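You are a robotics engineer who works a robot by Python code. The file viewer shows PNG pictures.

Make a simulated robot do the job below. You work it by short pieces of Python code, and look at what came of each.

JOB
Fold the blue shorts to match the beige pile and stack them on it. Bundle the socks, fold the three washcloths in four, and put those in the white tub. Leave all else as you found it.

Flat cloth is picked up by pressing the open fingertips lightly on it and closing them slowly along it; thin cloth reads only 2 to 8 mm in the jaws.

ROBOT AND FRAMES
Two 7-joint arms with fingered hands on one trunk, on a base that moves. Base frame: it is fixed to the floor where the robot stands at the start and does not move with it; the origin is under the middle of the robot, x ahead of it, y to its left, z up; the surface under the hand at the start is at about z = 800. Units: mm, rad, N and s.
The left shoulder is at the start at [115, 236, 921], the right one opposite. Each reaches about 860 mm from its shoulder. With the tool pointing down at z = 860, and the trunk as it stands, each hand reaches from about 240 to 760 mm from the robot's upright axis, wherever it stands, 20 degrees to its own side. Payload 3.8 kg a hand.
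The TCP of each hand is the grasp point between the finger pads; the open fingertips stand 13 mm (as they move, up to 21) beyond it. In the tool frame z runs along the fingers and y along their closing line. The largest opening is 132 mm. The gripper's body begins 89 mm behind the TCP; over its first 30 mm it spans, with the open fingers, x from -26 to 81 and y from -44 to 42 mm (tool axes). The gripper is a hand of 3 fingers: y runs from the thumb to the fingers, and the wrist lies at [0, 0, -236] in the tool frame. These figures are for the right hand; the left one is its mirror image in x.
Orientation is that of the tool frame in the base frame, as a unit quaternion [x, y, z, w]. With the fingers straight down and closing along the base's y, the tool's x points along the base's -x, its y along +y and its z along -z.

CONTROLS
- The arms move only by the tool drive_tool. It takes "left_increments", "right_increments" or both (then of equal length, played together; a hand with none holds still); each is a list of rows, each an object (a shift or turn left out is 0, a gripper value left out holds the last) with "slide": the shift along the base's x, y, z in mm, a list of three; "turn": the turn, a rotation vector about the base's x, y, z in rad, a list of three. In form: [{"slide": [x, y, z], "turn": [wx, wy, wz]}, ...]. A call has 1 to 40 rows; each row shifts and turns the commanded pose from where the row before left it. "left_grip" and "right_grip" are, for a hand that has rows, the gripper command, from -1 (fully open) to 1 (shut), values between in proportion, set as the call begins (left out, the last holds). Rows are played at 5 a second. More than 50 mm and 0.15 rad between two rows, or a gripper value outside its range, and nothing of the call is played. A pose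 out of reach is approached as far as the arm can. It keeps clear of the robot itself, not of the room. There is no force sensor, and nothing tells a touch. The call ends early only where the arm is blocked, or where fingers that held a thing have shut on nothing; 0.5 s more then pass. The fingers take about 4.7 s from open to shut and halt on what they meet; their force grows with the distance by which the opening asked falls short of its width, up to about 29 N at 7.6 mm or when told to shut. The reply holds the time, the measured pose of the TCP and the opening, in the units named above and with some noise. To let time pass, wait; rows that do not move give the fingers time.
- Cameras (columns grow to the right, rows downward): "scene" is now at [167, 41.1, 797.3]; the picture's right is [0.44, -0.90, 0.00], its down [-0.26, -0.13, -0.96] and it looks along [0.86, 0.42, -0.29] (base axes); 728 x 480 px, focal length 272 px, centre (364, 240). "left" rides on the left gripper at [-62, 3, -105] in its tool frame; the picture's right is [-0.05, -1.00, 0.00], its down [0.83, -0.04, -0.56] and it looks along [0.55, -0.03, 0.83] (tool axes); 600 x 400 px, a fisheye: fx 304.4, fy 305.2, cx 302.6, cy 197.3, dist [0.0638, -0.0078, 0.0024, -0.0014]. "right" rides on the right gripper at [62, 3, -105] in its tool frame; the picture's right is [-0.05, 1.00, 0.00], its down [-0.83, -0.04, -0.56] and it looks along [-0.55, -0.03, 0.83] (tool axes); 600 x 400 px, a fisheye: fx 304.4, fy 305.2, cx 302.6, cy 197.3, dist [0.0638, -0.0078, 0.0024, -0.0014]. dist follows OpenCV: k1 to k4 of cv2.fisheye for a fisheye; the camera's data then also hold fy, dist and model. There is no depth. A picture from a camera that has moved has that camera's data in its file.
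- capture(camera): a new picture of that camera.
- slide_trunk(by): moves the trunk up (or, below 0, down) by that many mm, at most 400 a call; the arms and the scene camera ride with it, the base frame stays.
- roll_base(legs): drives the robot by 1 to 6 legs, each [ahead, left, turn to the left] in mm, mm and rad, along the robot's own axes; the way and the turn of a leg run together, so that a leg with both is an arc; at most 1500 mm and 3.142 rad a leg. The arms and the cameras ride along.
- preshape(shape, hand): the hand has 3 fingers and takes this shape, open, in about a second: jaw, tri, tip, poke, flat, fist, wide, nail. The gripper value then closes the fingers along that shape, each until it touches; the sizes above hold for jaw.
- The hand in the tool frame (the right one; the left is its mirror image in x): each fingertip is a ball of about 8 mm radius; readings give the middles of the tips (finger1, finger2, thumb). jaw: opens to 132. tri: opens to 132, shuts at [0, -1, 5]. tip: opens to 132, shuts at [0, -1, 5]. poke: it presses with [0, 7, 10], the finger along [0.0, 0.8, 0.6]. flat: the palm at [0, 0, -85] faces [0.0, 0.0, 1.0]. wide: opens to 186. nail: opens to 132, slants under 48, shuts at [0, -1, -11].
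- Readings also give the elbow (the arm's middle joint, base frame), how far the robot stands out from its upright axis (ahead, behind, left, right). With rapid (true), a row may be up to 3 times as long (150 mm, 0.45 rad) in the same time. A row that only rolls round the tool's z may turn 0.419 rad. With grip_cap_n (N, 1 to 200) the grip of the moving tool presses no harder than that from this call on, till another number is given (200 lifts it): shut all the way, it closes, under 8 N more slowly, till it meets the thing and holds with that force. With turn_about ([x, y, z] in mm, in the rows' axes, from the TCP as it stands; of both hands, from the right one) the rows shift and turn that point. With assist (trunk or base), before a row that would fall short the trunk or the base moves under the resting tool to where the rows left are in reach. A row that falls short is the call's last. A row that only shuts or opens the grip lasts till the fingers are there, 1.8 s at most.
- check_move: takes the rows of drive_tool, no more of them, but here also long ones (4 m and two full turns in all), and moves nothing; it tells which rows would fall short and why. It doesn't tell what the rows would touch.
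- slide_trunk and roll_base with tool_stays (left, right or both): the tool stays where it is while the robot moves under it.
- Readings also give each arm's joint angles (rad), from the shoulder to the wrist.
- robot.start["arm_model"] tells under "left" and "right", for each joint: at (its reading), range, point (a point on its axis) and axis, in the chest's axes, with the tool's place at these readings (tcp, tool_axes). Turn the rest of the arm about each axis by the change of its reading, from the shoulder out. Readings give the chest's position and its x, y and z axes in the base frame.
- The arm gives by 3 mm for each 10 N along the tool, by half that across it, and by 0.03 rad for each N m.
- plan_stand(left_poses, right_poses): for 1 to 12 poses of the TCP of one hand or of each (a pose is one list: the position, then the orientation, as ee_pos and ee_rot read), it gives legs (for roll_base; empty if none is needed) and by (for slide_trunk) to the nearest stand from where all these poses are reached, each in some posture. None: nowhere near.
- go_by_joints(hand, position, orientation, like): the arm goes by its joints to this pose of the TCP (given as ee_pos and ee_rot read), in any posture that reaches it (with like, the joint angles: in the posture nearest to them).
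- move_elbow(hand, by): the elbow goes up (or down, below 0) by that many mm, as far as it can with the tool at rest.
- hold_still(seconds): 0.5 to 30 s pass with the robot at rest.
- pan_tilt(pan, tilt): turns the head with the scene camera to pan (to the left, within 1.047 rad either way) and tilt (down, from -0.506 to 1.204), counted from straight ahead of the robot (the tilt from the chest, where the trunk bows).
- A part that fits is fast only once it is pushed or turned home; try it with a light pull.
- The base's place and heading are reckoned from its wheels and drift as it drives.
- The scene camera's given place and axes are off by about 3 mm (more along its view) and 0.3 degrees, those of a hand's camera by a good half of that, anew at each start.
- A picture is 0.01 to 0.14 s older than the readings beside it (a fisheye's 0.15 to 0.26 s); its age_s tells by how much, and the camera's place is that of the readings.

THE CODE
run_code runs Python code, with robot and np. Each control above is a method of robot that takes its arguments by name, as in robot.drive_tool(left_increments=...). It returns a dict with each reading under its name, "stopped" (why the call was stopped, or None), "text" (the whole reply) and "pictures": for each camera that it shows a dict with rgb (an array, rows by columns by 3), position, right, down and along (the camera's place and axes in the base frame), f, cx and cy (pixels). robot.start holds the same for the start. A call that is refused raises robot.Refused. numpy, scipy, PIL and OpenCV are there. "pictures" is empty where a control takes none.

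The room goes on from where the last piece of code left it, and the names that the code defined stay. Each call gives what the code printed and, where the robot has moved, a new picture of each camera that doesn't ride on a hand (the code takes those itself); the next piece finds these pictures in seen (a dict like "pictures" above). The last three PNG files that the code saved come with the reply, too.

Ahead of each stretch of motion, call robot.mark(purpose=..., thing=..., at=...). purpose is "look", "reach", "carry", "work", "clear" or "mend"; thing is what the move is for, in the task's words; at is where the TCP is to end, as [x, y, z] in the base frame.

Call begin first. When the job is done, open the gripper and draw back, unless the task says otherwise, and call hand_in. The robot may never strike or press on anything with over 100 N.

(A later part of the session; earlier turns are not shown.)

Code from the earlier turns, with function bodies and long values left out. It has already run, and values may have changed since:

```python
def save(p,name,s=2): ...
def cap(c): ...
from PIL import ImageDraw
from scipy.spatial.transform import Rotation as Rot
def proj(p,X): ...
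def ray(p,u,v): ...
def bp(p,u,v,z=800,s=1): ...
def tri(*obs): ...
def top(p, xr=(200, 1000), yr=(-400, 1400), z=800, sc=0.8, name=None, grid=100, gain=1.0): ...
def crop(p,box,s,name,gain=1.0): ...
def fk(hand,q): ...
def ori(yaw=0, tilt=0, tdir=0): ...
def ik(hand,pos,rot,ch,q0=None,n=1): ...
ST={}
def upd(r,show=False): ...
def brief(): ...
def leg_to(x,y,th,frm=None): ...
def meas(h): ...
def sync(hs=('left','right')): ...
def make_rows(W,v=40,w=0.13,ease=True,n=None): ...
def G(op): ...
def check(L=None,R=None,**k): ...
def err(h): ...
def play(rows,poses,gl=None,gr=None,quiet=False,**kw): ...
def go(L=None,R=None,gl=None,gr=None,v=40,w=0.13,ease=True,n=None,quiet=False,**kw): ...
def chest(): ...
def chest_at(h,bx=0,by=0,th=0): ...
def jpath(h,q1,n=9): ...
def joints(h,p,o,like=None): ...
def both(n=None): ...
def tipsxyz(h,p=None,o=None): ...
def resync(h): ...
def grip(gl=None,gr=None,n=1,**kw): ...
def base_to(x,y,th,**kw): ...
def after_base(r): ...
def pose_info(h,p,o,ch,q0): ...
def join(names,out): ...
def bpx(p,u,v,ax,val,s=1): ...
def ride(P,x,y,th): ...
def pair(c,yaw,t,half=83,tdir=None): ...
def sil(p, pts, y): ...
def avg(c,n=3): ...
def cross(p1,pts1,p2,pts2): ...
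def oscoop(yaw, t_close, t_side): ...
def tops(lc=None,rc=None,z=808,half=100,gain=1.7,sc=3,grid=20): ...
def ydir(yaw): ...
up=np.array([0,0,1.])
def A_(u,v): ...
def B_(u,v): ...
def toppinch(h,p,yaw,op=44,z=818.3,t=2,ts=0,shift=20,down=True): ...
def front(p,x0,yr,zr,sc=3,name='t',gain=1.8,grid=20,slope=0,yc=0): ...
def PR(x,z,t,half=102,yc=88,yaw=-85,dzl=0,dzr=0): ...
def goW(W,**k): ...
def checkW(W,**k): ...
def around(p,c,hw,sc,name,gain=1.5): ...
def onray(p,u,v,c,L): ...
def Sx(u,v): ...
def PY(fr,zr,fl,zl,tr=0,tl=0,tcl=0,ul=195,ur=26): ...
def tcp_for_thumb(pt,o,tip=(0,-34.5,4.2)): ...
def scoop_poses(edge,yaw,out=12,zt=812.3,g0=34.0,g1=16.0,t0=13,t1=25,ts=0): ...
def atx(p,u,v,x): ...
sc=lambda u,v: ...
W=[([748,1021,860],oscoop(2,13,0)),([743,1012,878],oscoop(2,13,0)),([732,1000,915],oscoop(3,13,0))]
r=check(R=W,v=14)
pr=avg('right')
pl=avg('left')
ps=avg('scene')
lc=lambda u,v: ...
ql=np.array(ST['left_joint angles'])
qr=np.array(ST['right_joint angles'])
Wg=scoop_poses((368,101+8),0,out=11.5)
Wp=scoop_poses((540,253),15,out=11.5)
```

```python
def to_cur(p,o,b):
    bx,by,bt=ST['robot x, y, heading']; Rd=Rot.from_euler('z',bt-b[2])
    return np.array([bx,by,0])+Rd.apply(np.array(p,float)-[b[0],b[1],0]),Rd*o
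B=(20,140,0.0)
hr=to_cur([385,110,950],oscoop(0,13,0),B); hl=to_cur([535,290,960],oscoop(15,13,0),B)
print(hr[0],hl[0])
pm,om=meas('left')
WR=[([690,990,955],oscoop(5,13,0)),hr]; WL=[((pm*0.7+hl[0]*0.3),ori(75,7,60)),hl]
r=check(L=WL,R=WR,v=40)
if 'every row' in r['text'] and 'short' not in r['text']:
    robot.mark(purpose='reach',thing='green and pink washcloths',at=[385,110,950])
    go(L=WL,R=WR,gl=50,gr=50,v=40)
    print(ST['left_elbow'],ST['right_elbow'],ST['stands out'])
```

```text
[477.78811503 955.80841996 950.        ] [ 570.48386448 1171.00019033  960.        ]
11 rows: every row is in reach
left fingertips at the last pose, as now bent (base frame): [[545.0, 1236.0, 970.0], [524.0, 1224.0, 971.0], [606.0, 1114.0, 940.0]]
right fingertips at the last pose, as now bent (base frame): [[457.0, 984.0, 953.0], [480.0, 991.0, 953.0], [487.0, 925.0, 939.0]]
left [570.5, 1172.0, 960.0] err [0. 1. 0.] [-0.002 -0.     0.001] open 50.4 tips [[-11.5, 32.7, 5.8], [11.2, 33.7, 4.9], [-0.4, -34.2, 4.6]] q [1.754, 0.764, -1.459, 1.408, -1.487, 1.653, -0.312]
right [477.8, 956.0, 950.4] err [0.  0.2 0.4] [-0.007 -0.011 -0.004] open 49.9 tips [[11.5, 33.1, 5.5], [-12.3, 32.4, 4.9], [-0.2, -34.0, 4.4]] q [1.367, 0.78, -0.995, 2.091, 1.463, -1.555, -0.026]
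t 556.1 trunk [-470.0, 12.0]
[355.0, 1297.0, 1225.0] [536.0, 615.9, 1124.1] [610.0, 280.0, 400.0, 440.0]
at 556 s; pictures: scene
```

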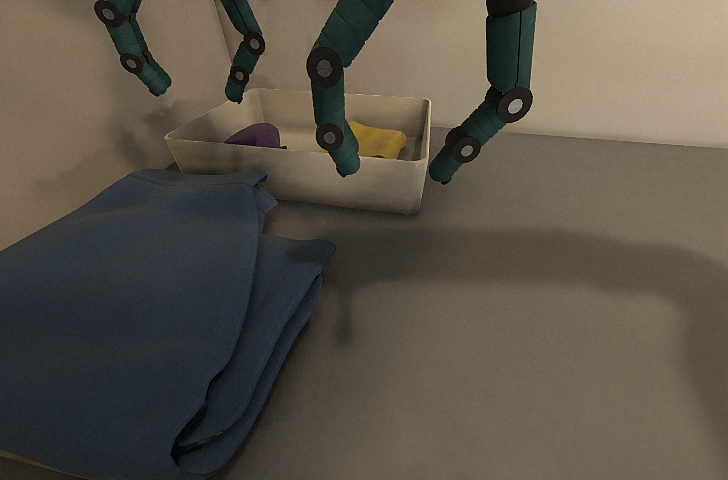

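```python
base_to(20,140,0.0)
pl=avg('left'); pr=avg('right'); ps=avg('scene')
top(pl,xr=(400,660),yr=(190,450),z=818,sc=3,name='lt',grid=20,gain=1.3)
top(pr,xr=(260,520),yr=(50,310),z=818,sc=3,name='rt',grid=20,gain=1.3)
join(['lt','rt'],'j')
top(ps,xr=(250,680),yr=(30,460),z=818,sc=2,name='t',grid=20,gain=1.3)
```

```text
left [535.4, 298.3, 959.5] [-0.141, 0.984, 0.11, -0.017] open 50.4 q [1.754, 0.764, -1.459, 1.408, -1.487, 1.651, -0.309] elbow [360.0, 475.9, 1224.9]
right [389.5, 115.5, 950.2] [-0.007, 0.994, 0.109, 0.002] open 49.9 q [1.368, 0.78, -0.995, 2.086, 1.464, -1.555, -0.028] elbow [355.0, -228.1, 1124.0]
t 563.1 base [25.7, 135.8, 0.019] trunk [-470.0, 12.0]
at 563 s; pictures: scene, rt.png, j.png, t.png
```

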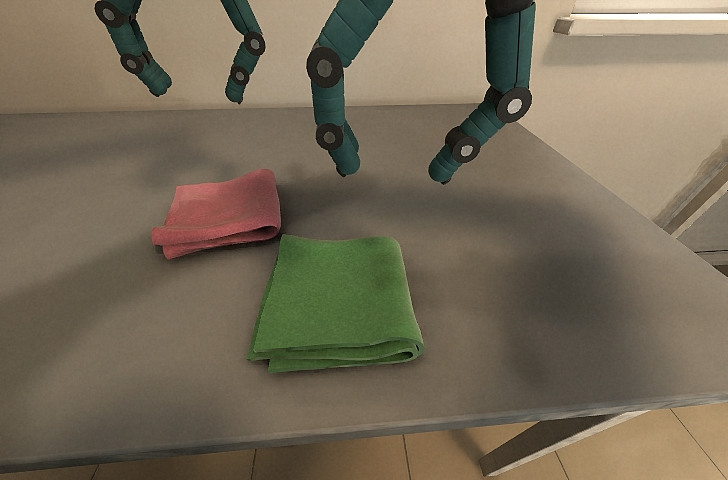

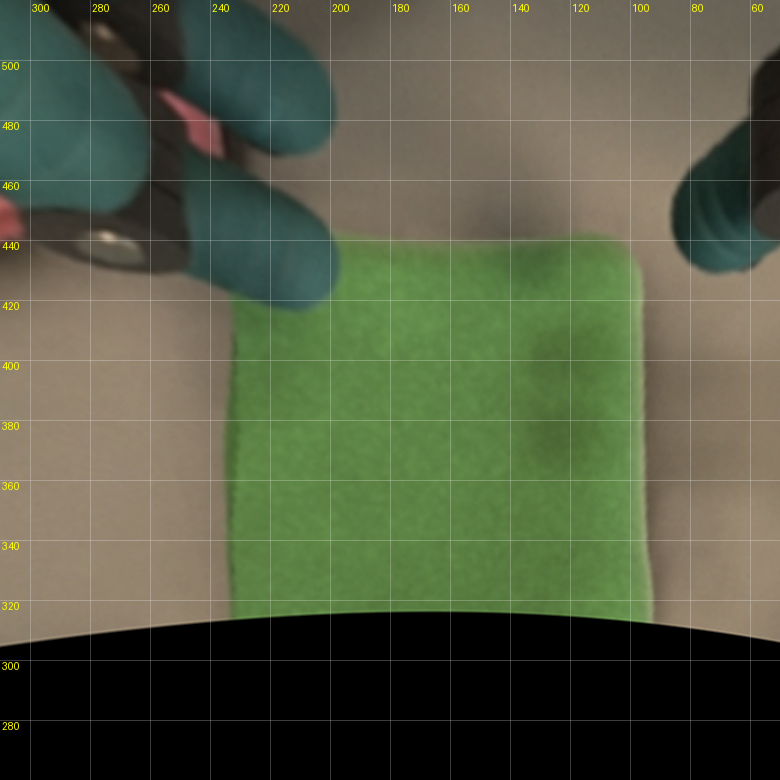

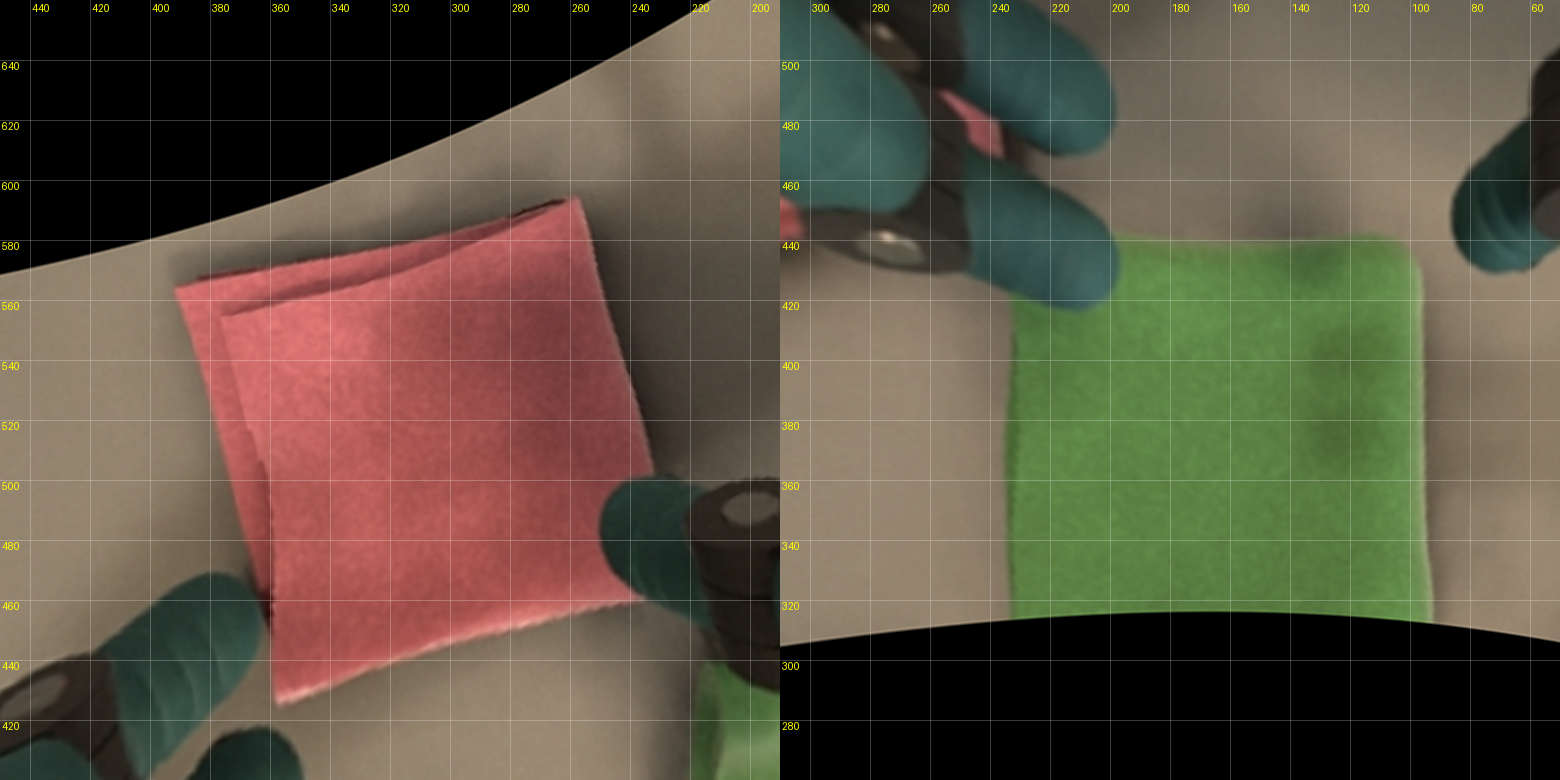

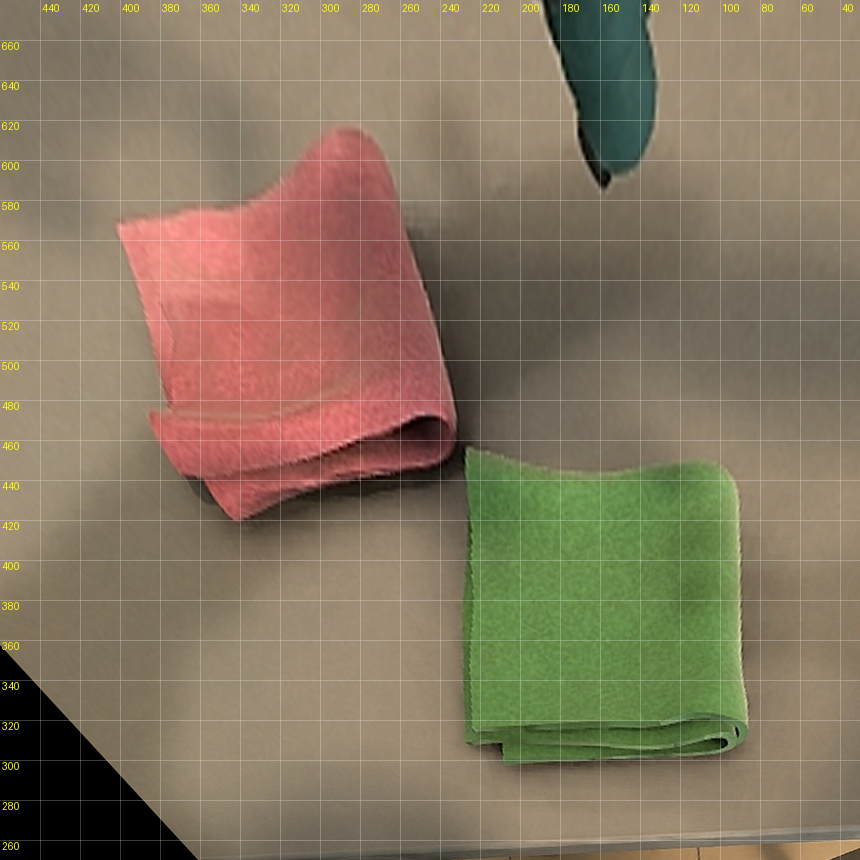

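```python
Wg=scoop_poses((368,95.5),-0.5,out=11.5); Wp=scoop_poses((534,241.5),14,out=11.5)
hr=(Wg[0][0]+30*up,Wg[0][1]); hl=(Wp[0][0]+30*up,Wp[0][1])
r=check(L=[hl,Wp[0],Wp[2]],R=[hr,Wg[0],Wg[2]],v=30)
if 'every row' in r['text'] and 'short' not in r['text']:
    robot.mark(purpose='reach',thing='green and pink washcloths',at=Wg[0][0].round().tolist())
    go(L=[hl],R=[hr],v=30)
pl=avg('left'); pr=avg('right')
def ov(p,W,xr,yr,name):
    I=top(p,xr=xr,yr=yr,z=816,sc=4,grid=20,gain=1.3); d=ImageDraw.Draw(I)
    for t in W[0][0]+W[0][1].apply([[0,-34,4.2],[12,33,5.2],[-12,33,5.2]]):
        u,v=(yr[1]-t[1])*4,(xr[1]-t[0])*4; d.ellipse([u-32,v-32,u+32,v+32],outline=(255,0,0))
    I.save(name+'.png')
ov(pl,Wp,(440,620),(190,370),'lt'); ov(pr,Wg,(290,470),(40,220),'rt'); join(['lt','rt'],'j')
```

```text
8 rows: every row is in reach
left fingertips at the last pose, as now bent (base frame): [[528.0, 313.0, 832.0], [505.0, 307.0, 832.0], [532.0, 250.0, 805.0]]
right fingertips at the last pose, as now bent (base frame): [[356.0, 166.0, 833.0], [380.0, 165.0, 833.0], [368.0, 104.0, 805.0]]
left [528.9, 261.8, 854.2] err [-0.1  0.2  0.2] [-0.003  0.004  0.004] open 50.4 tips [[-11.5, 32.7, 5.8], [11.2, 33.7, 4.9], [-0.4, -34.2, 4.6]] q [1.62, 0.604, -1.525, 1.33, -1.604, 1.51, -0.276]
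right [367.7, 115.7, 854.2] err [-0.5 -0.5  0.2] [-0.001 -0.005 -0.002] open 49.9 tips [[11.5, 33.1, 5.5], [-12.3, 32.4, 4.9], [-0.2, -34.0, 4.4]] q [1.192, 0.745, -1.131, 2.11, 1.218, -1.436, -0.002]
t 564.7 trunk [-470.0, 12.0]
at 565 s; pictures: scene, lt.png, rt.png, j.png
```

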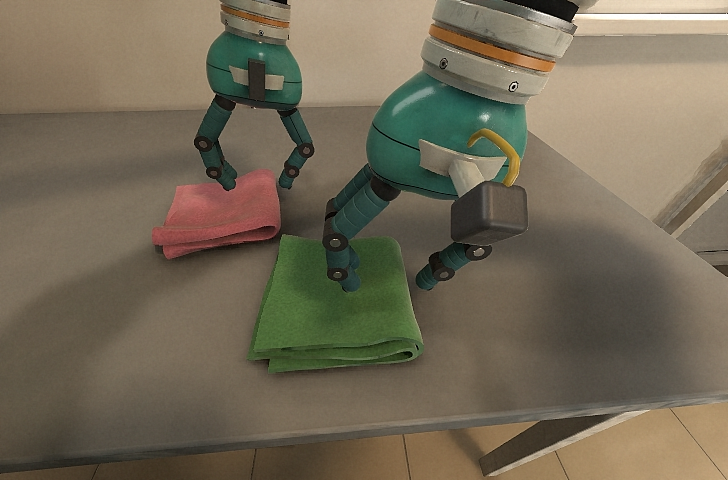

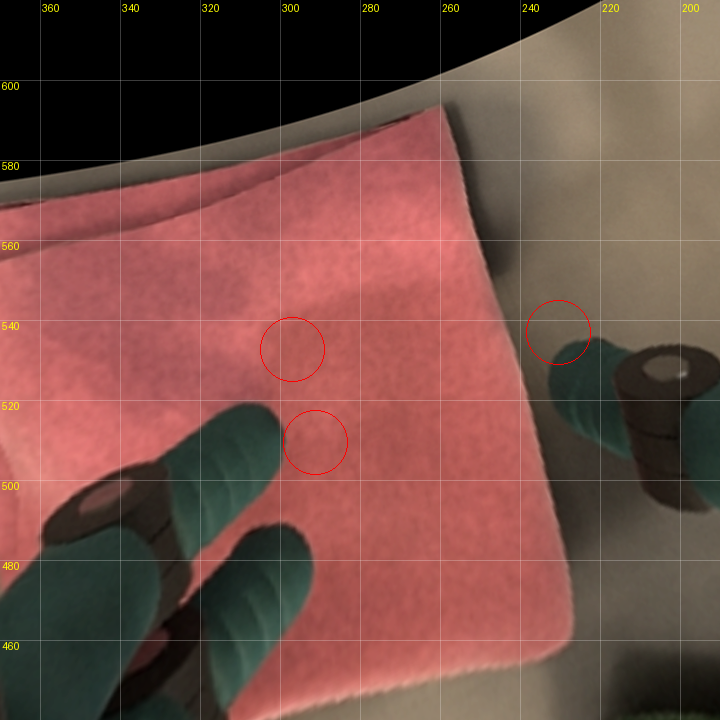

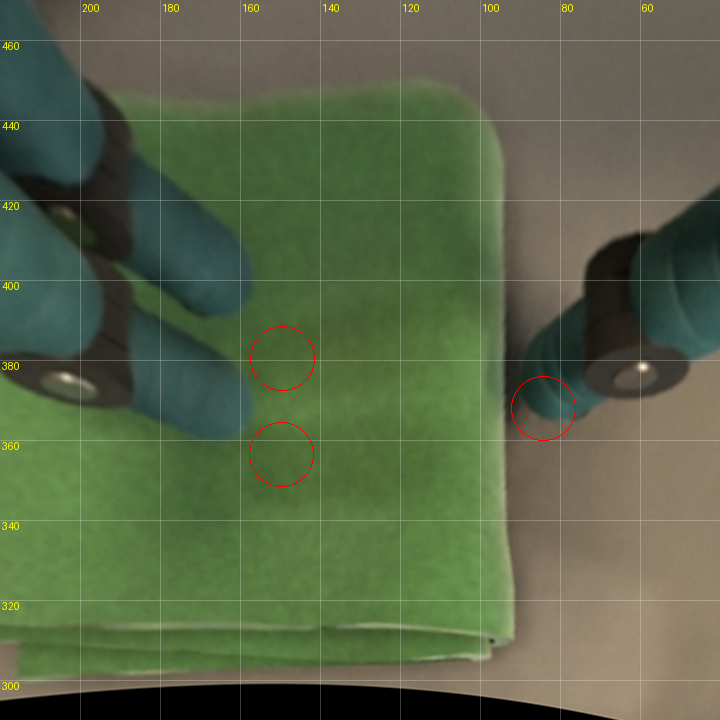

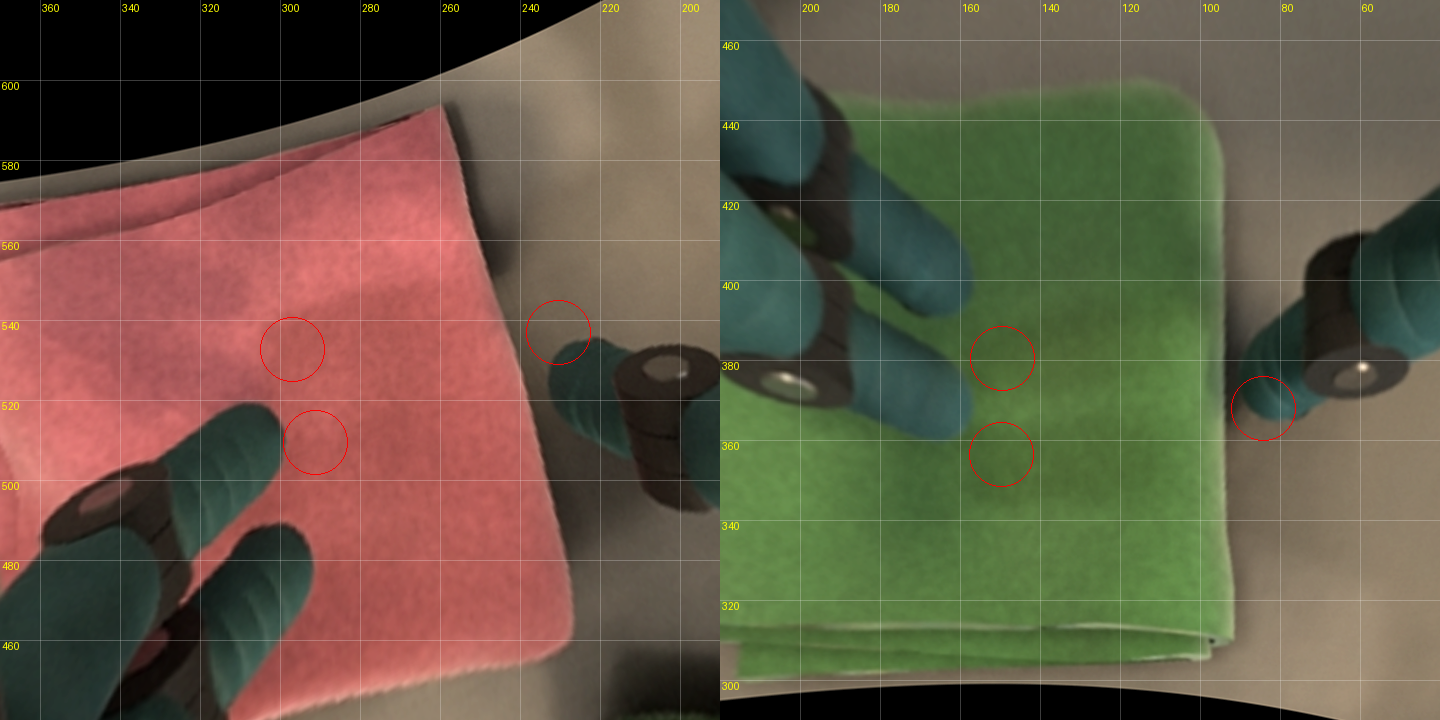

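```python
Wg=scoop_poses((369,94.5),-0.5,out=11.5); Wp=scoop_poses((534,242),14,out=11.5)
go(L=[Wp[0]],R=[Wg[0]],v=12)
print(tipsxyz('left'),tipsxyz('right'))
ps=avg('scene'); crop(ps,(130,130,480,400),4,'s',1.3)
pl=cap('left'); pr=cap('right'); save(pl,'l',1); save(pr,'r',1); join(['l','r'],'j')
```

```text
left [528.6, 261.8, 824.8] err [-0.4 -0.3  0.8] [-0.001  0.002  0.006] open 50.4 tips [[-11.5, 32.7, 5.8], [11.2, 33.7, 4.9], [-0.4, -34.2, 4.6]] q [1.578, 0.572, -1.545, 1.288, -1.635, 1.468, -0.284]
right [368.7, 115.1, 825.7] err [-0.5 -0.1  1.7] [-0.001 -0.005 -0.002] open 50.2 tips [[11.5, 33.1, 5.5], [-12.3, 32.4, 4.9], [-0.2, -34.0, 4.4]] q [1.148, 0.731, -1.169, 2.072, 1.159, -1.396, -0.031]
t 566.1 trunk [-470.0, 12.0]
[[531.5 296.8 826.5]
 [509.3 291.9 827.6]
 [537.  230.6 812.6]] [[357.5 148.7 827.7]
 [381.3 147.6 828.3]
 [368.6  83.  813.8]]
at 566 s; pictures: scene, l.png, r.png, j.png
```

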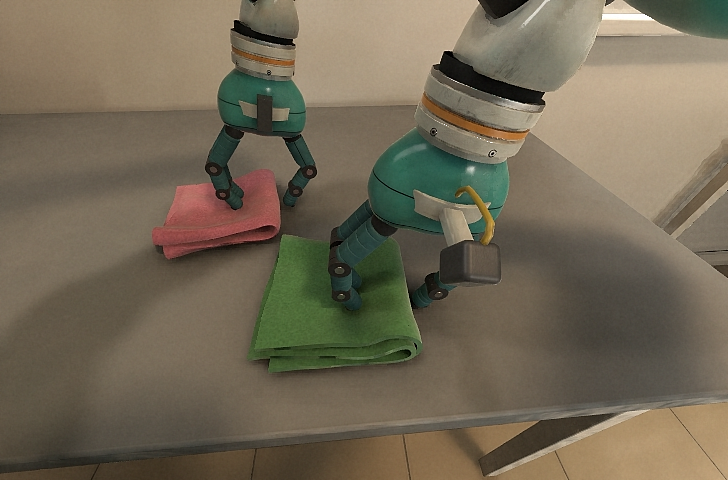

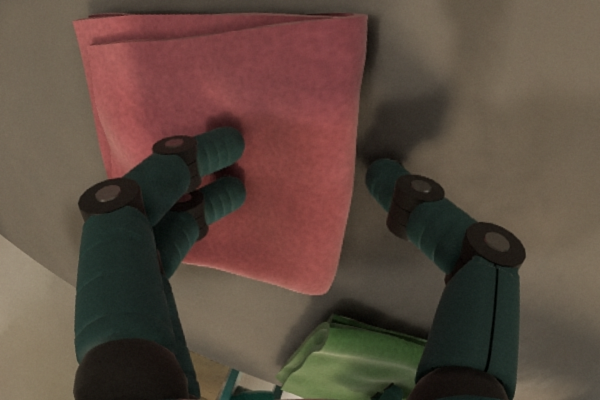

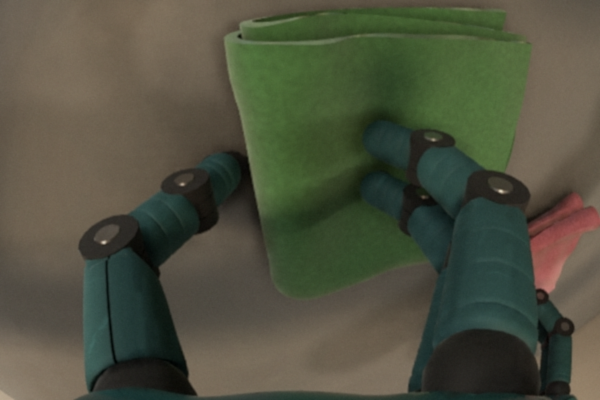

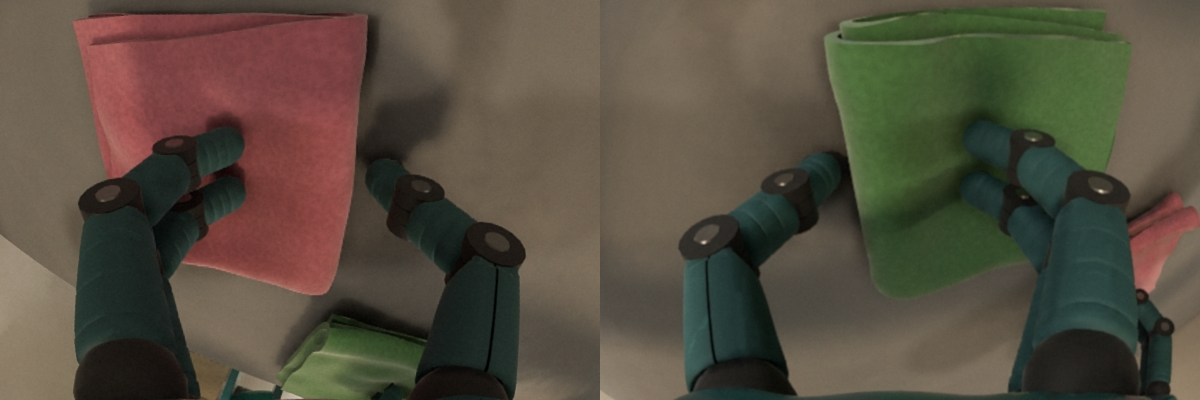

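```python
go(L=Wp[1:],R=Wg[1:],gl=0,gr=0,n=7,ease=False,grip_cap_n=14,quiet=True)
grip(gl=0,gr=0,n=2)
ps=avg('scene'); crop(ps,(130,130,480,400),4,'s',1.3)
pl=cap('left'); pr=cap('right'); save(pl,'l',1); save(pr,'r',1); join(['l','r'],'j'); crop(ps,(130,130,480,400),4,'s',1.3)
```

```text
left [524.8, 279.6, 824.4] err [0.1 0.5 1.5] [ 0.004  0.    -0.002] open 6.0 [[-12.0, 9.4, 5.2], [11.9, 9.4, 6.5], [0.1, -15.0, 5.0]]
right [369.1, 133.8, 825.5] err [-0.2  1.   2.6] [ 0.003 -0.003  0.002] open 11.5 [[11.9, 12.4, 5.8], [-12.7, 11.6, 5.0], [0.1, -16.4, 3.9]]
t 568.8
at 569 s; pictures: scene, r.png, j.png, s.png
```

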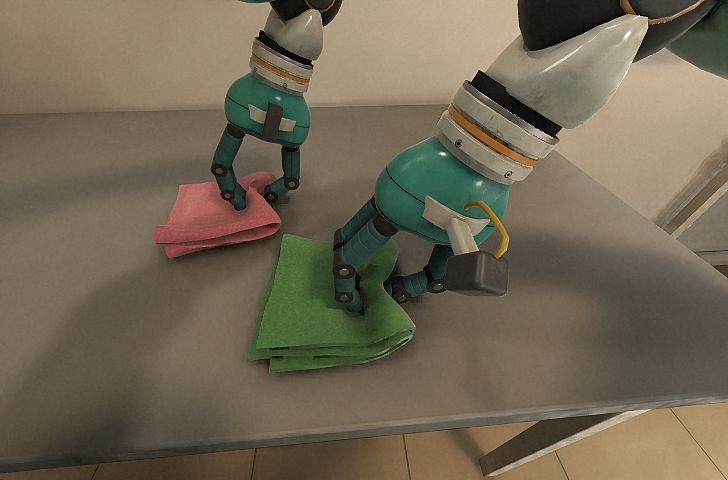

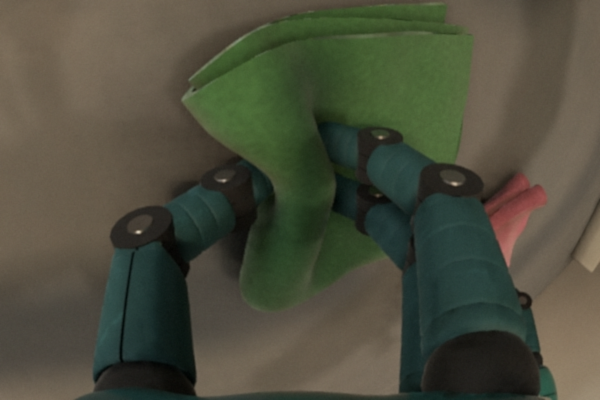

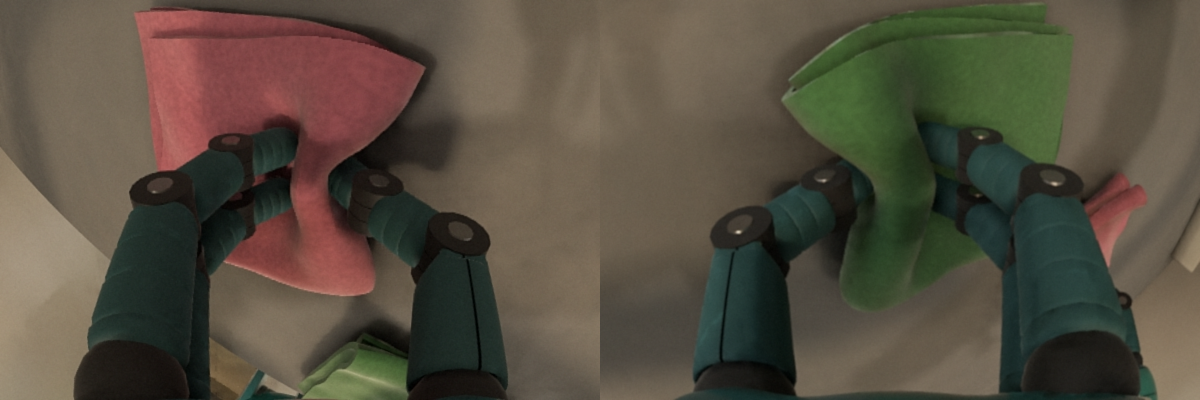

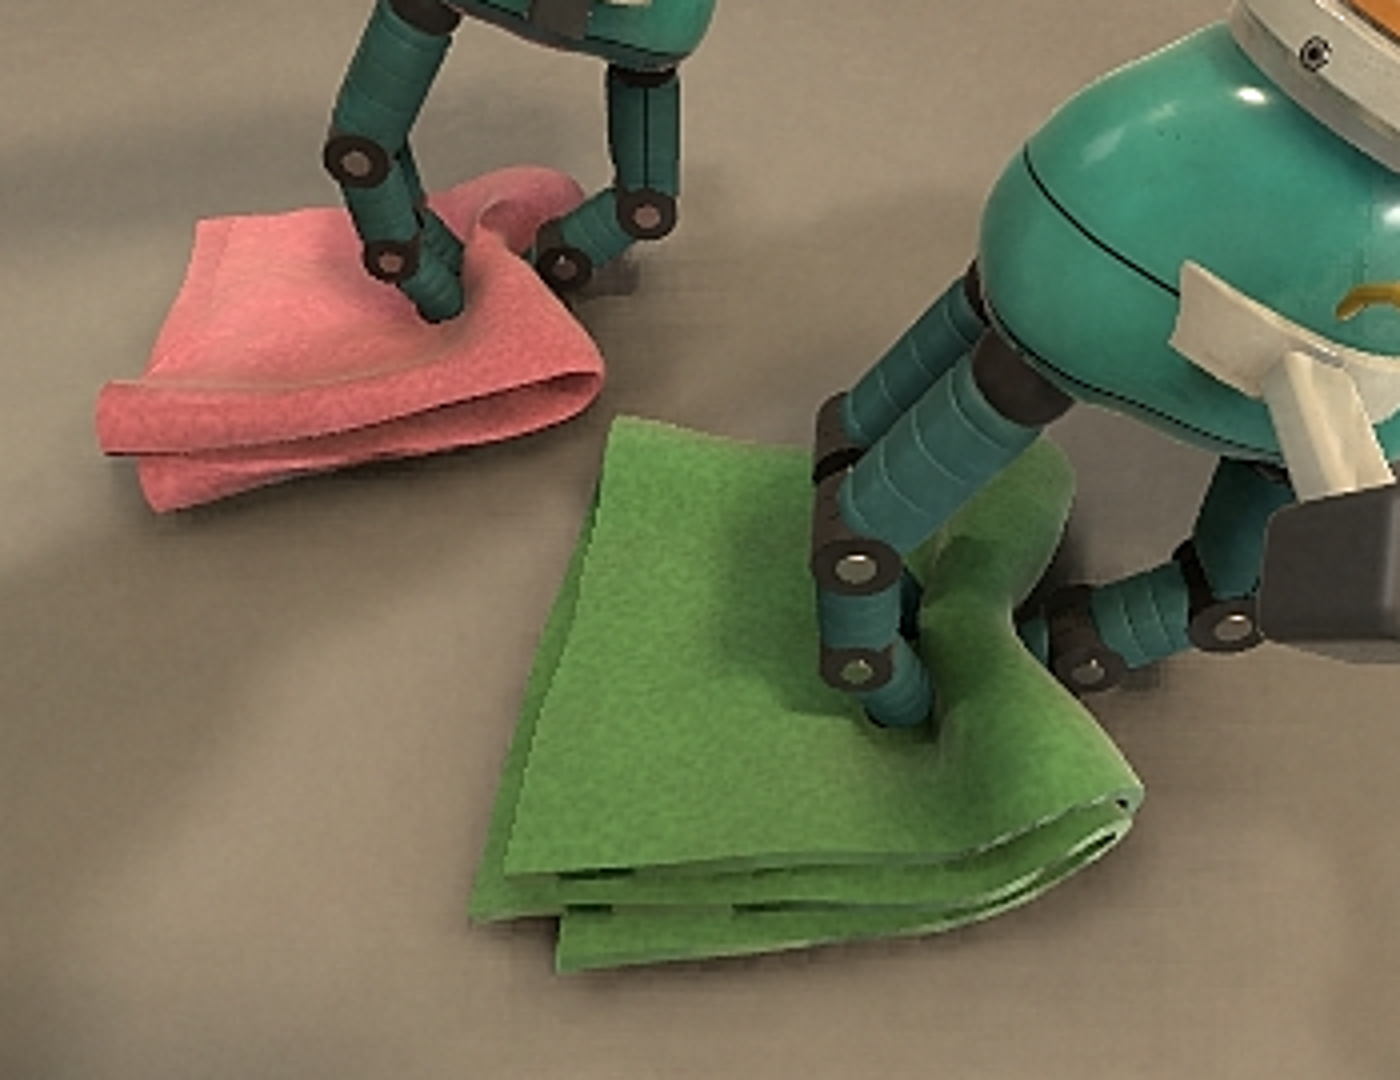

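```python
pg=Wg[2][0]; pp=Wp[2][0]; yg=ydir(-0.5); yp=ydir(14)
WR=[(pg+3*yg+20*up,oscoop(-0.5,29,0)),(pg+20*yg+75*up,oscoop(-0.5,36,0))]
WL=[(pp+3*yp+20*up,oscoop(14,28,0)),(pp+20*yp+75*up,oscoop(14,33,0))]
r=check(L=WL,R=WR,v=16)
if 'every row' in r['text'] and 'short' not in r['text']:
    robot.mark(purpose='carry',thing='green and pink washcloths',at=WR[1][0].round().tolist())
    go(L=WL,R=WR,v=16)
ps=avg('scene')
pl=cap('left'); pr=cap('right'); save(pl,'l',1); save(pr,'r',1); join(['l','r'],'j'); crop(ps,(130,70,480,380),4,'s',1.3)
```

```text
7 rows: every row is in reach
left fingertips at the last pose, as now bent (base frame): [[529.0, 312.0, 899.0], [505.0, 307.0, 898.0], [522.0, 289.0, 886.0]]
right fingertips at the last pose, as now bent (base frame): [[357.0, 166.0, 900.0], [381.0, 165.0, 901.0], [368.0, 142.0, 886.0]]
left [519.6, 298.7, 898.3] err [-0.3  0.1  0.4] [ 0.002  0.001 -0.002] open 6.5 tips [[-12.0, 9.4, 5.2], [11.9, 9.4, 6.5], [0.4, -14.3, 3.9]] q [1.724, 0.497, -1.63, 1.215, -1.588, 1.801, -0.3]
right [369.4, 152.4, 898.3] err [-0.1 -0.4  0.4] [-0.    -0.001  0.004] open 10.8 tips [[11.9, 11.3, 5.6], [-12.3, 11.0, 5.1], [0.7, -15.1, 4.4]] q [1.044, 0.848, -0.969, 2.178, 1.286, -1.114, -0.14]
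t 570.7 trunk [-470.0, 12.0]
at 571 s; pictures: scene, r.png, j.png, s.png
```

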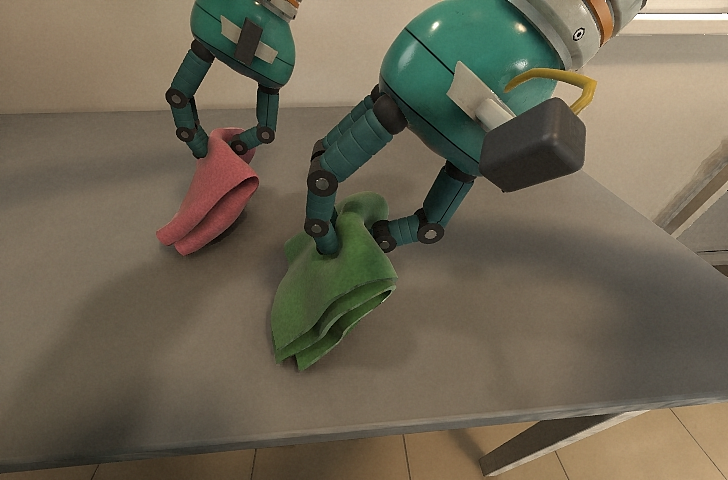

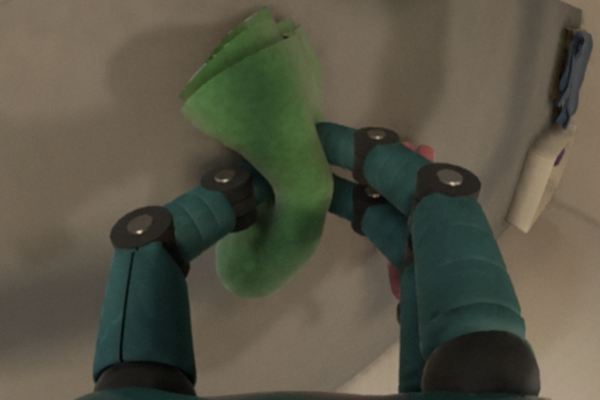

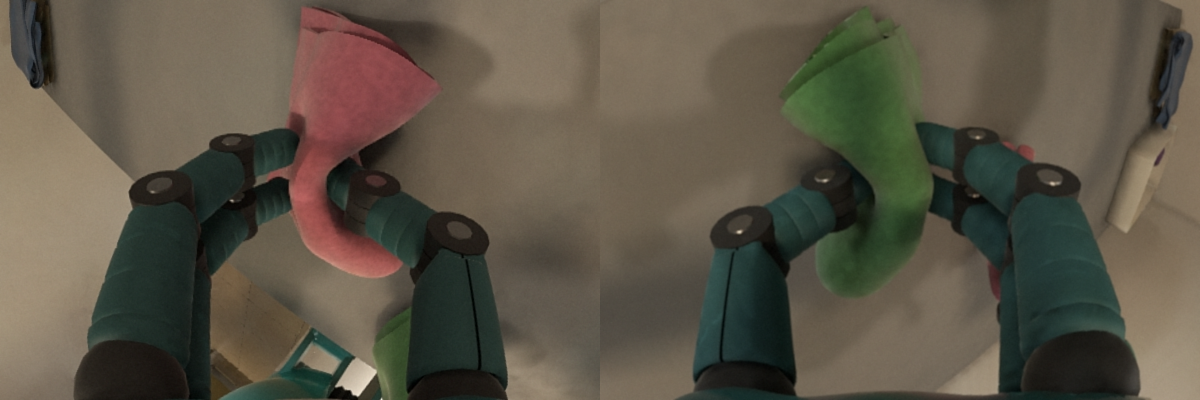

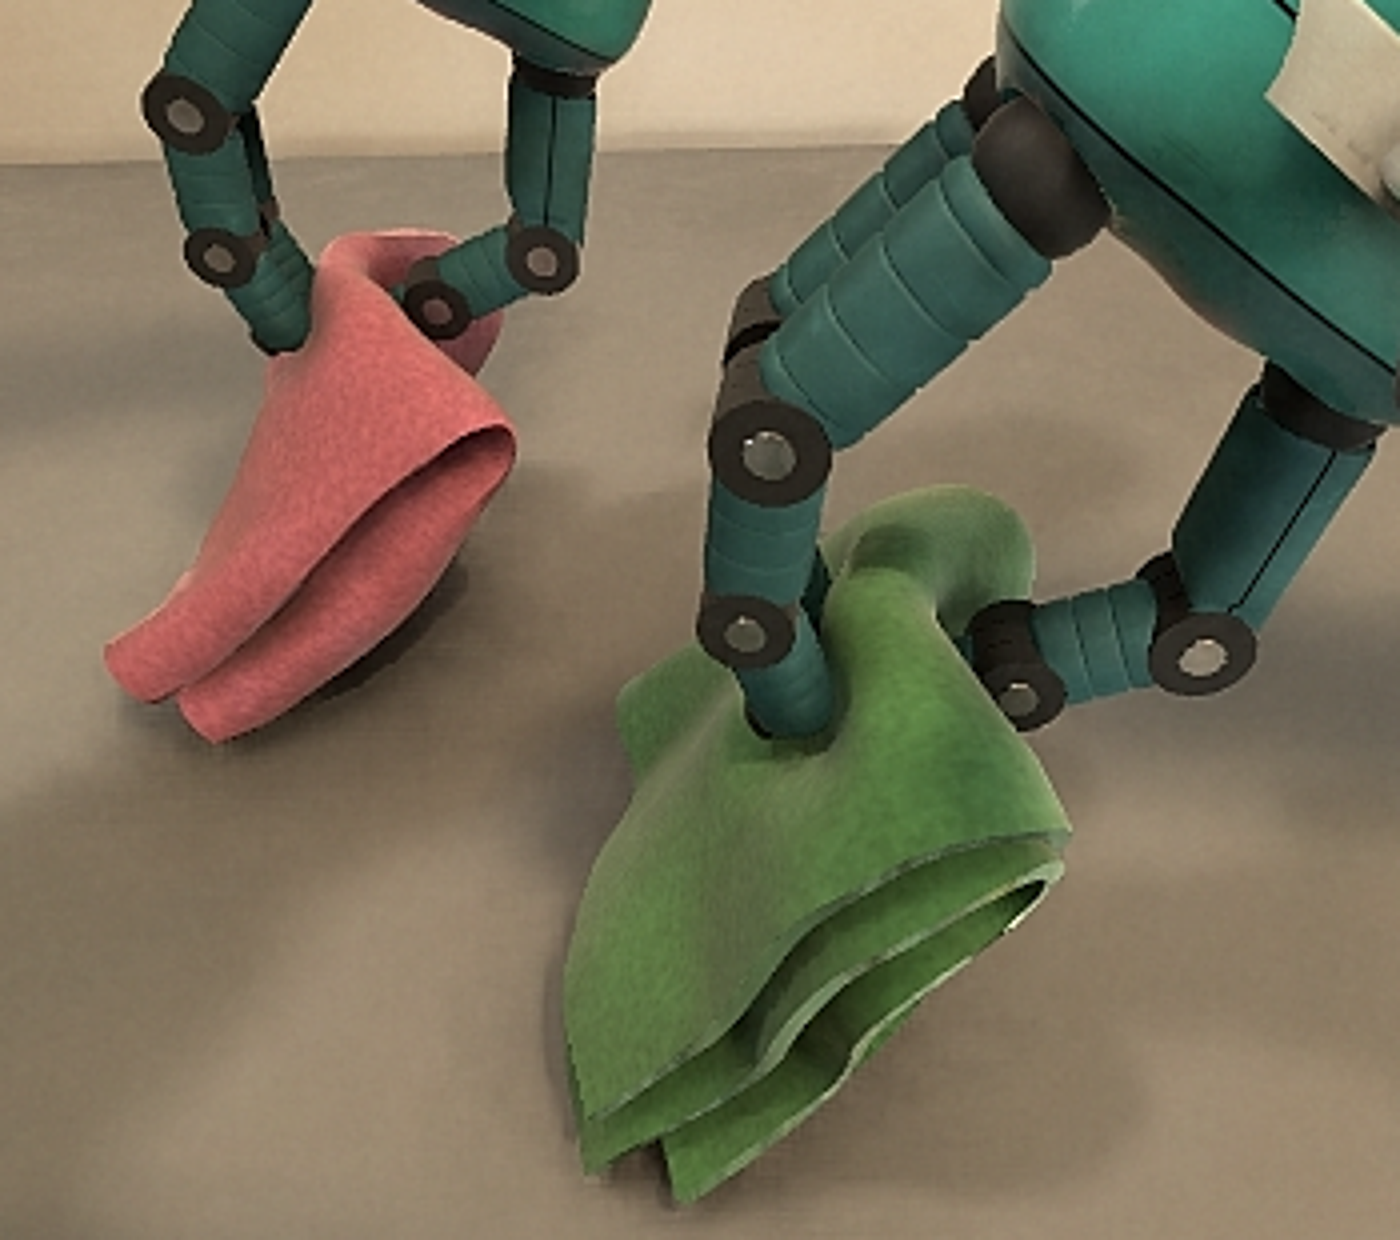

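```python
ql=np.array(ST['left_joint angles']); qr=np.array(ST['right_joint angles'])
for b in [(125,760,-0.05),(125,780,-0.12),(120,720,-0.05),(125,800,-0.2)]:
    ch=chest_at(250,*b); print('base',b)
    pose_info('left',np.array([725,1045,1040.]),oscoop(-8,42,0),ch,ql)
    pose_info('left',np.array([750,1140,965.]),oscoop(-8,44,0),ch,ql)
    pose_info('left',np.array([748,1035,875.]),oscoop(2,15,0),ch,ql)
```

```text
base (125, 760, -0.05)
left [ 725. 1045. 1040.] e 0 q [ 1.9   0.79 -1.75  1.19 -1.76  1.79 -0.95] elbow [ 472. 1070. 1271.] wrist [ 703.  888. 1216.] d 546
left [ 750. 1140.  965.] e 0 q [ 1.75  0.84 -1.84  1.08 -1.85  1.57 -1.04] elbow [ 471. 1100. 1229.] wrist [ 727.  977. 1135.] d 562
left [ 748. 1035.  875.] e 0 q [ 1.57  0.73 -1.56  0.86 -1.6   1.45 -1.02] elbow [ 480. 1081. 1172.] wrist [ 750.  974. 1103.] d 589
base (125, 780, -0.12)
left [ 725. 1045. 1040.] e 0 q [ 1.89  0.86 -1.74  1.27 -1.74  1.82 -0.88] elbow [ 487. 1087. 1274.] wrist [ 703.  888. 1216.] d 534
left [ 750. 1140.  965.] e 0 q [ 1.75  0.93 -1.84  1.19 -1.85  1.61 -0.96] elbow [ 485. 1121. 1235.] wrist [ 727.  977. 1135.] d 547
left [ 748. 1035.  875.] e 0 q [ 1.56  0.83 -1.56  0.99 -1.6   1.45 -0.91] elbow [ 493. 1107. 1178.] wrist [ 750.  974. 1103.] d 573
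base (120, 720, -0.05)
left [ 725. 1045. 1040.] e 0 q [ 1.88  0.86 -1.76  1.2  -1.78  1.74 -1.  ] elbow [ 460. 1053. 1272.] wrist [ 703.  888. 1216.] d 545
left [ 750. 1140.  965.] e 0 q [ 1.73  0.89 -1.85  1.04 -1.86  1.52 -1.11] elbow [ 460. 1076. 1227.] wrist [ 727.  977. 1135.] d 567
left [ 748. 1035.  875.] e 0 q [ 1.56  0.77 -1.56  0.81 -1.59  1.43 -1.11] elbow [ 470. 1055. 1171.] wrist [ 750.  974. 1103.] d 594
base (125, 800, -0.2)
left [ 725. 1045. 1040.] e 0 q [ 1.88  0.94 -1.74  1.36 -1.73  1.86 -0.8 ] elbow [ 504. 1104. 1276.] wrist [ 703.  888. 1216.] d 520
left [ 750. 1140.  965.] e 0 q [ 1.74  1.02 -1.84  1.3  -1.84  1.65 -0.88] elbow [ 500. 1141. 1241.] wrist [ 727.  977. 1135.] d 530
left [ 748. 1035.  875.] e 0 q [ 1.54  0.94 -1.56  1.12 -1.59  1.45 -0.82] elbow [ 509. 1130. 1185.] wrist [ 750.  974. 1103.] d 557
at 571 s; pictures: none, as the robot has not moved
```

```python
A=(120,785,-0.03); Bq=(120,880,0.29)
hl=to_cur([720,1050,1040],oscoop(-5,42,0),A); hr=to_cur([595,905,1035],oscoop(14,42,0),Bq)
WR=[(pg+45*yg+135*up+[10,0,0],oscoop(-0.5,41,0)),hr]
WL=[(pp+45*yp+135*up,oscoop(10,38,0)),hl]
print(hl[0],hr[0])
r=check(L=WL,R=WR,v=26)
if 'every row' in r['text'] and 'short' not in r['text']:
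    robot.mark(purpose='carry',thing='green and pink washcloths to the white tub',at=[720,1050,1040])
    go(L=WL,R=WR,v=26)
ps=avg('scene'); save(ps,'s',2)
pl=cap('left'); pr=cap('right'); save(pl,'l',1); save(pr,'r',1); join(['l','r'],'j'); save(ps,'s',2)
print(ST['stands out'])
```

```text
[ 612.00003965  429.77016766 1040.        ] [ 490.05662632   32.6324319  1035.        ]
13 rows: every row is in reach
left fingertips at the last pose, as now bent (base frame): [[625.0, 440.0, 1043.0], [601.0, 442.0, 1042.0], [612.0, 422.0, 1028.0]]
right fingertips at the last pose, as now bent (base frame): [[477.0, 45.0, 1039.0], [501.0, 44.0, 1039.0], [489.0, 24.0, 1022.0]]
left [612.1, 430.0, 1040.1] err [0.1 0.2 0.1] [-0.001 -0.002 -0.001] open 6.5 tips [[-11.4, 10.4, 5.8], [11.9, 9.4, 6.5], [0.4, -14.3, 3.9]] q [2.033, 0.661, -1.958, 1.094, -1.557, 1.707, -0.916]
right [489.3, 32.3, 1034.9] err [-0.8 -0.3 -0.1] [0.002 0.003 0.002] open 10.8 tips [[11.9, 11.3, 5.6], [-12.3, 11.0, 5.1], [0.4, -14.8, 2.3]] q [1.108, 1.082, -0.6, 1.824, 1.871, -1.306, -0.641]
t 573.8 trunk [-470.0, 12.0]
[680.0, 280.0, 360.0, 550.0]
at 575 s; pictures: scene, r.png, j.png, s.png
```

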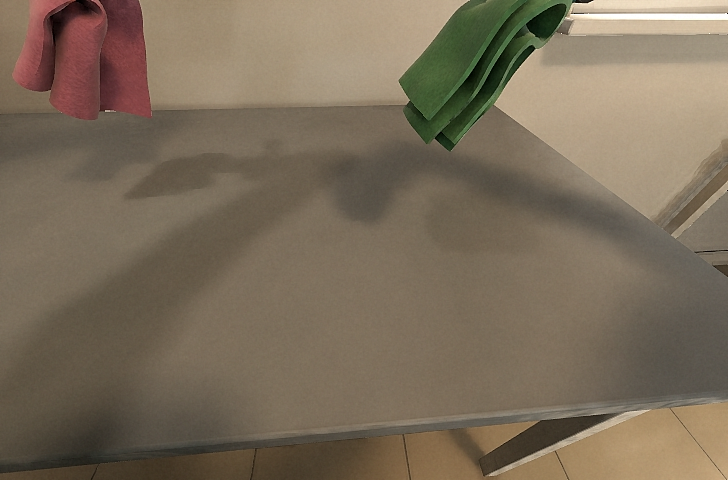

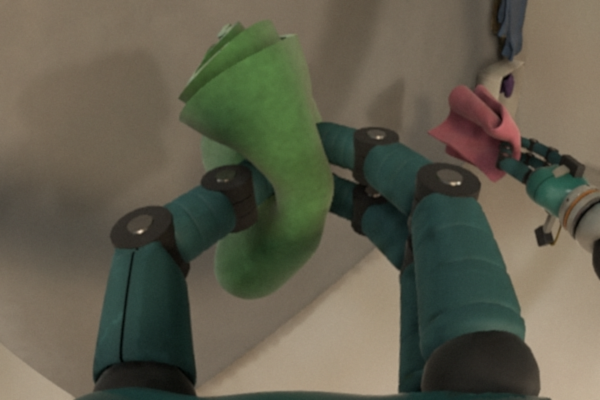

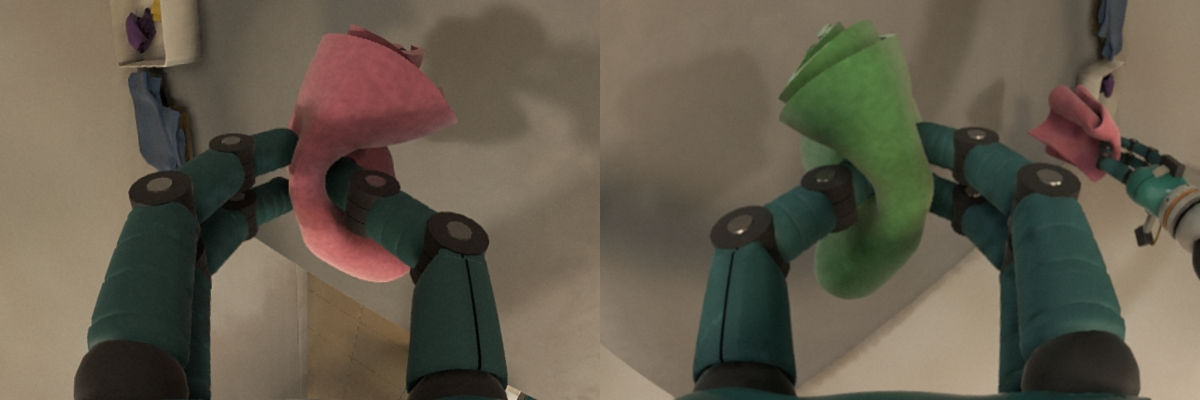

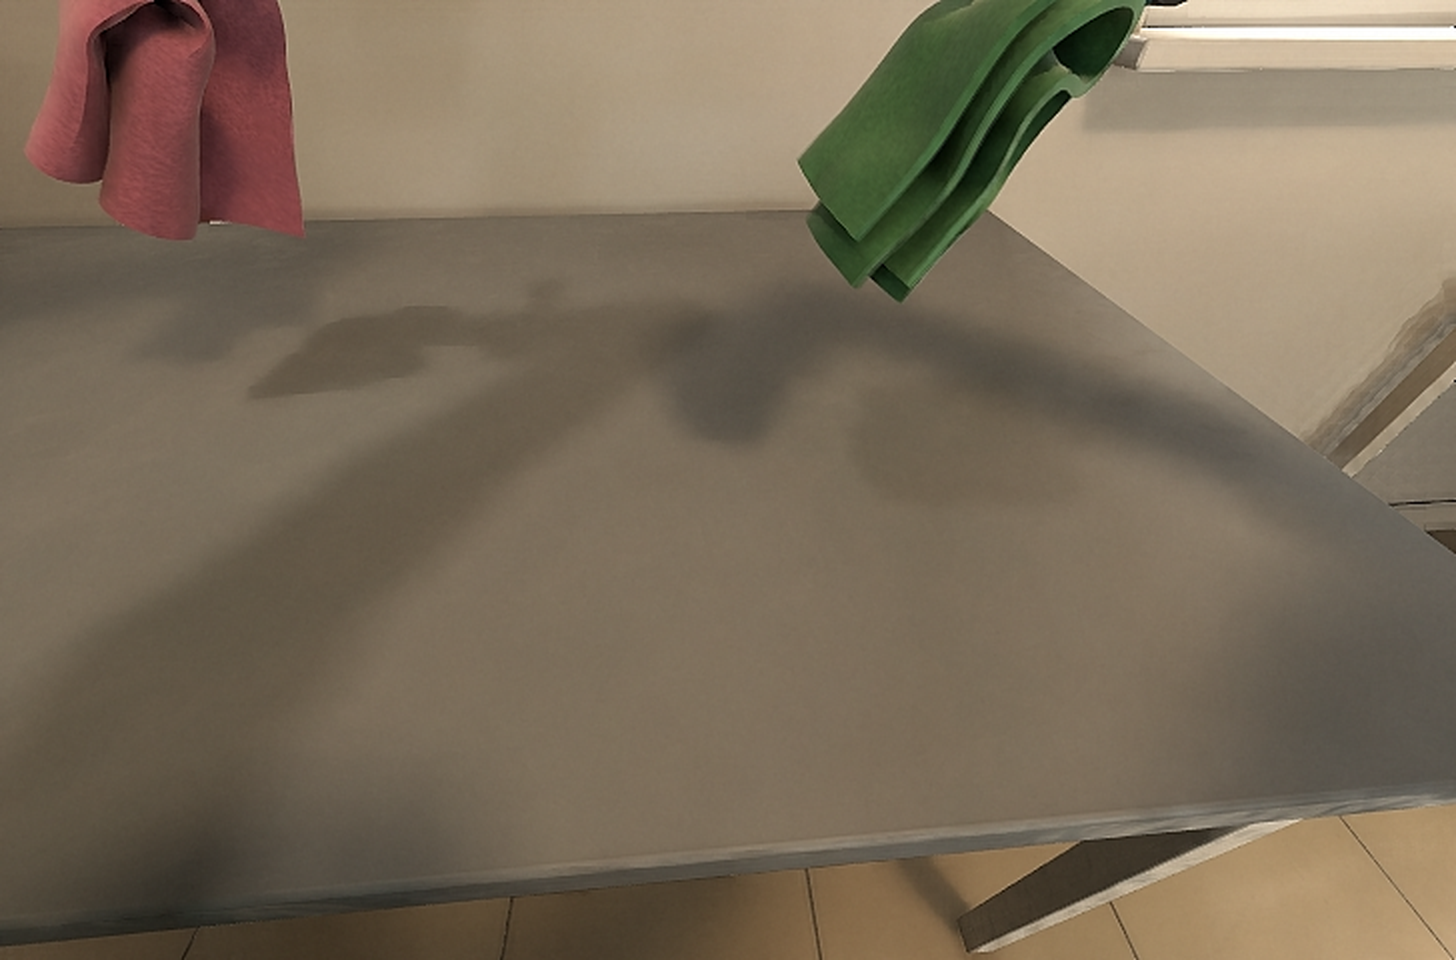

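```python
pr=avg('right'); ps=avg('scene'); pl=avg('left')
crop(pr,(410,60,550,200),7,'r',1.4); crop(ps,(0,0,180,140),7,'s',1.4); crop(pl,(270,0,480,300),4,'l',1.4)
pL,oL=meas('left')
print(tri((ps,152,118),(pr,429,132)), tri((ps,152,118),(pr,429,132))[0]-pL)
```

```text
(array([627.7, 431.4, 896.8]), [4.2, 4.2]) [  15.6    1.4 -143.3]
at 575 s; pictures: r.png, s.png, l.png
```

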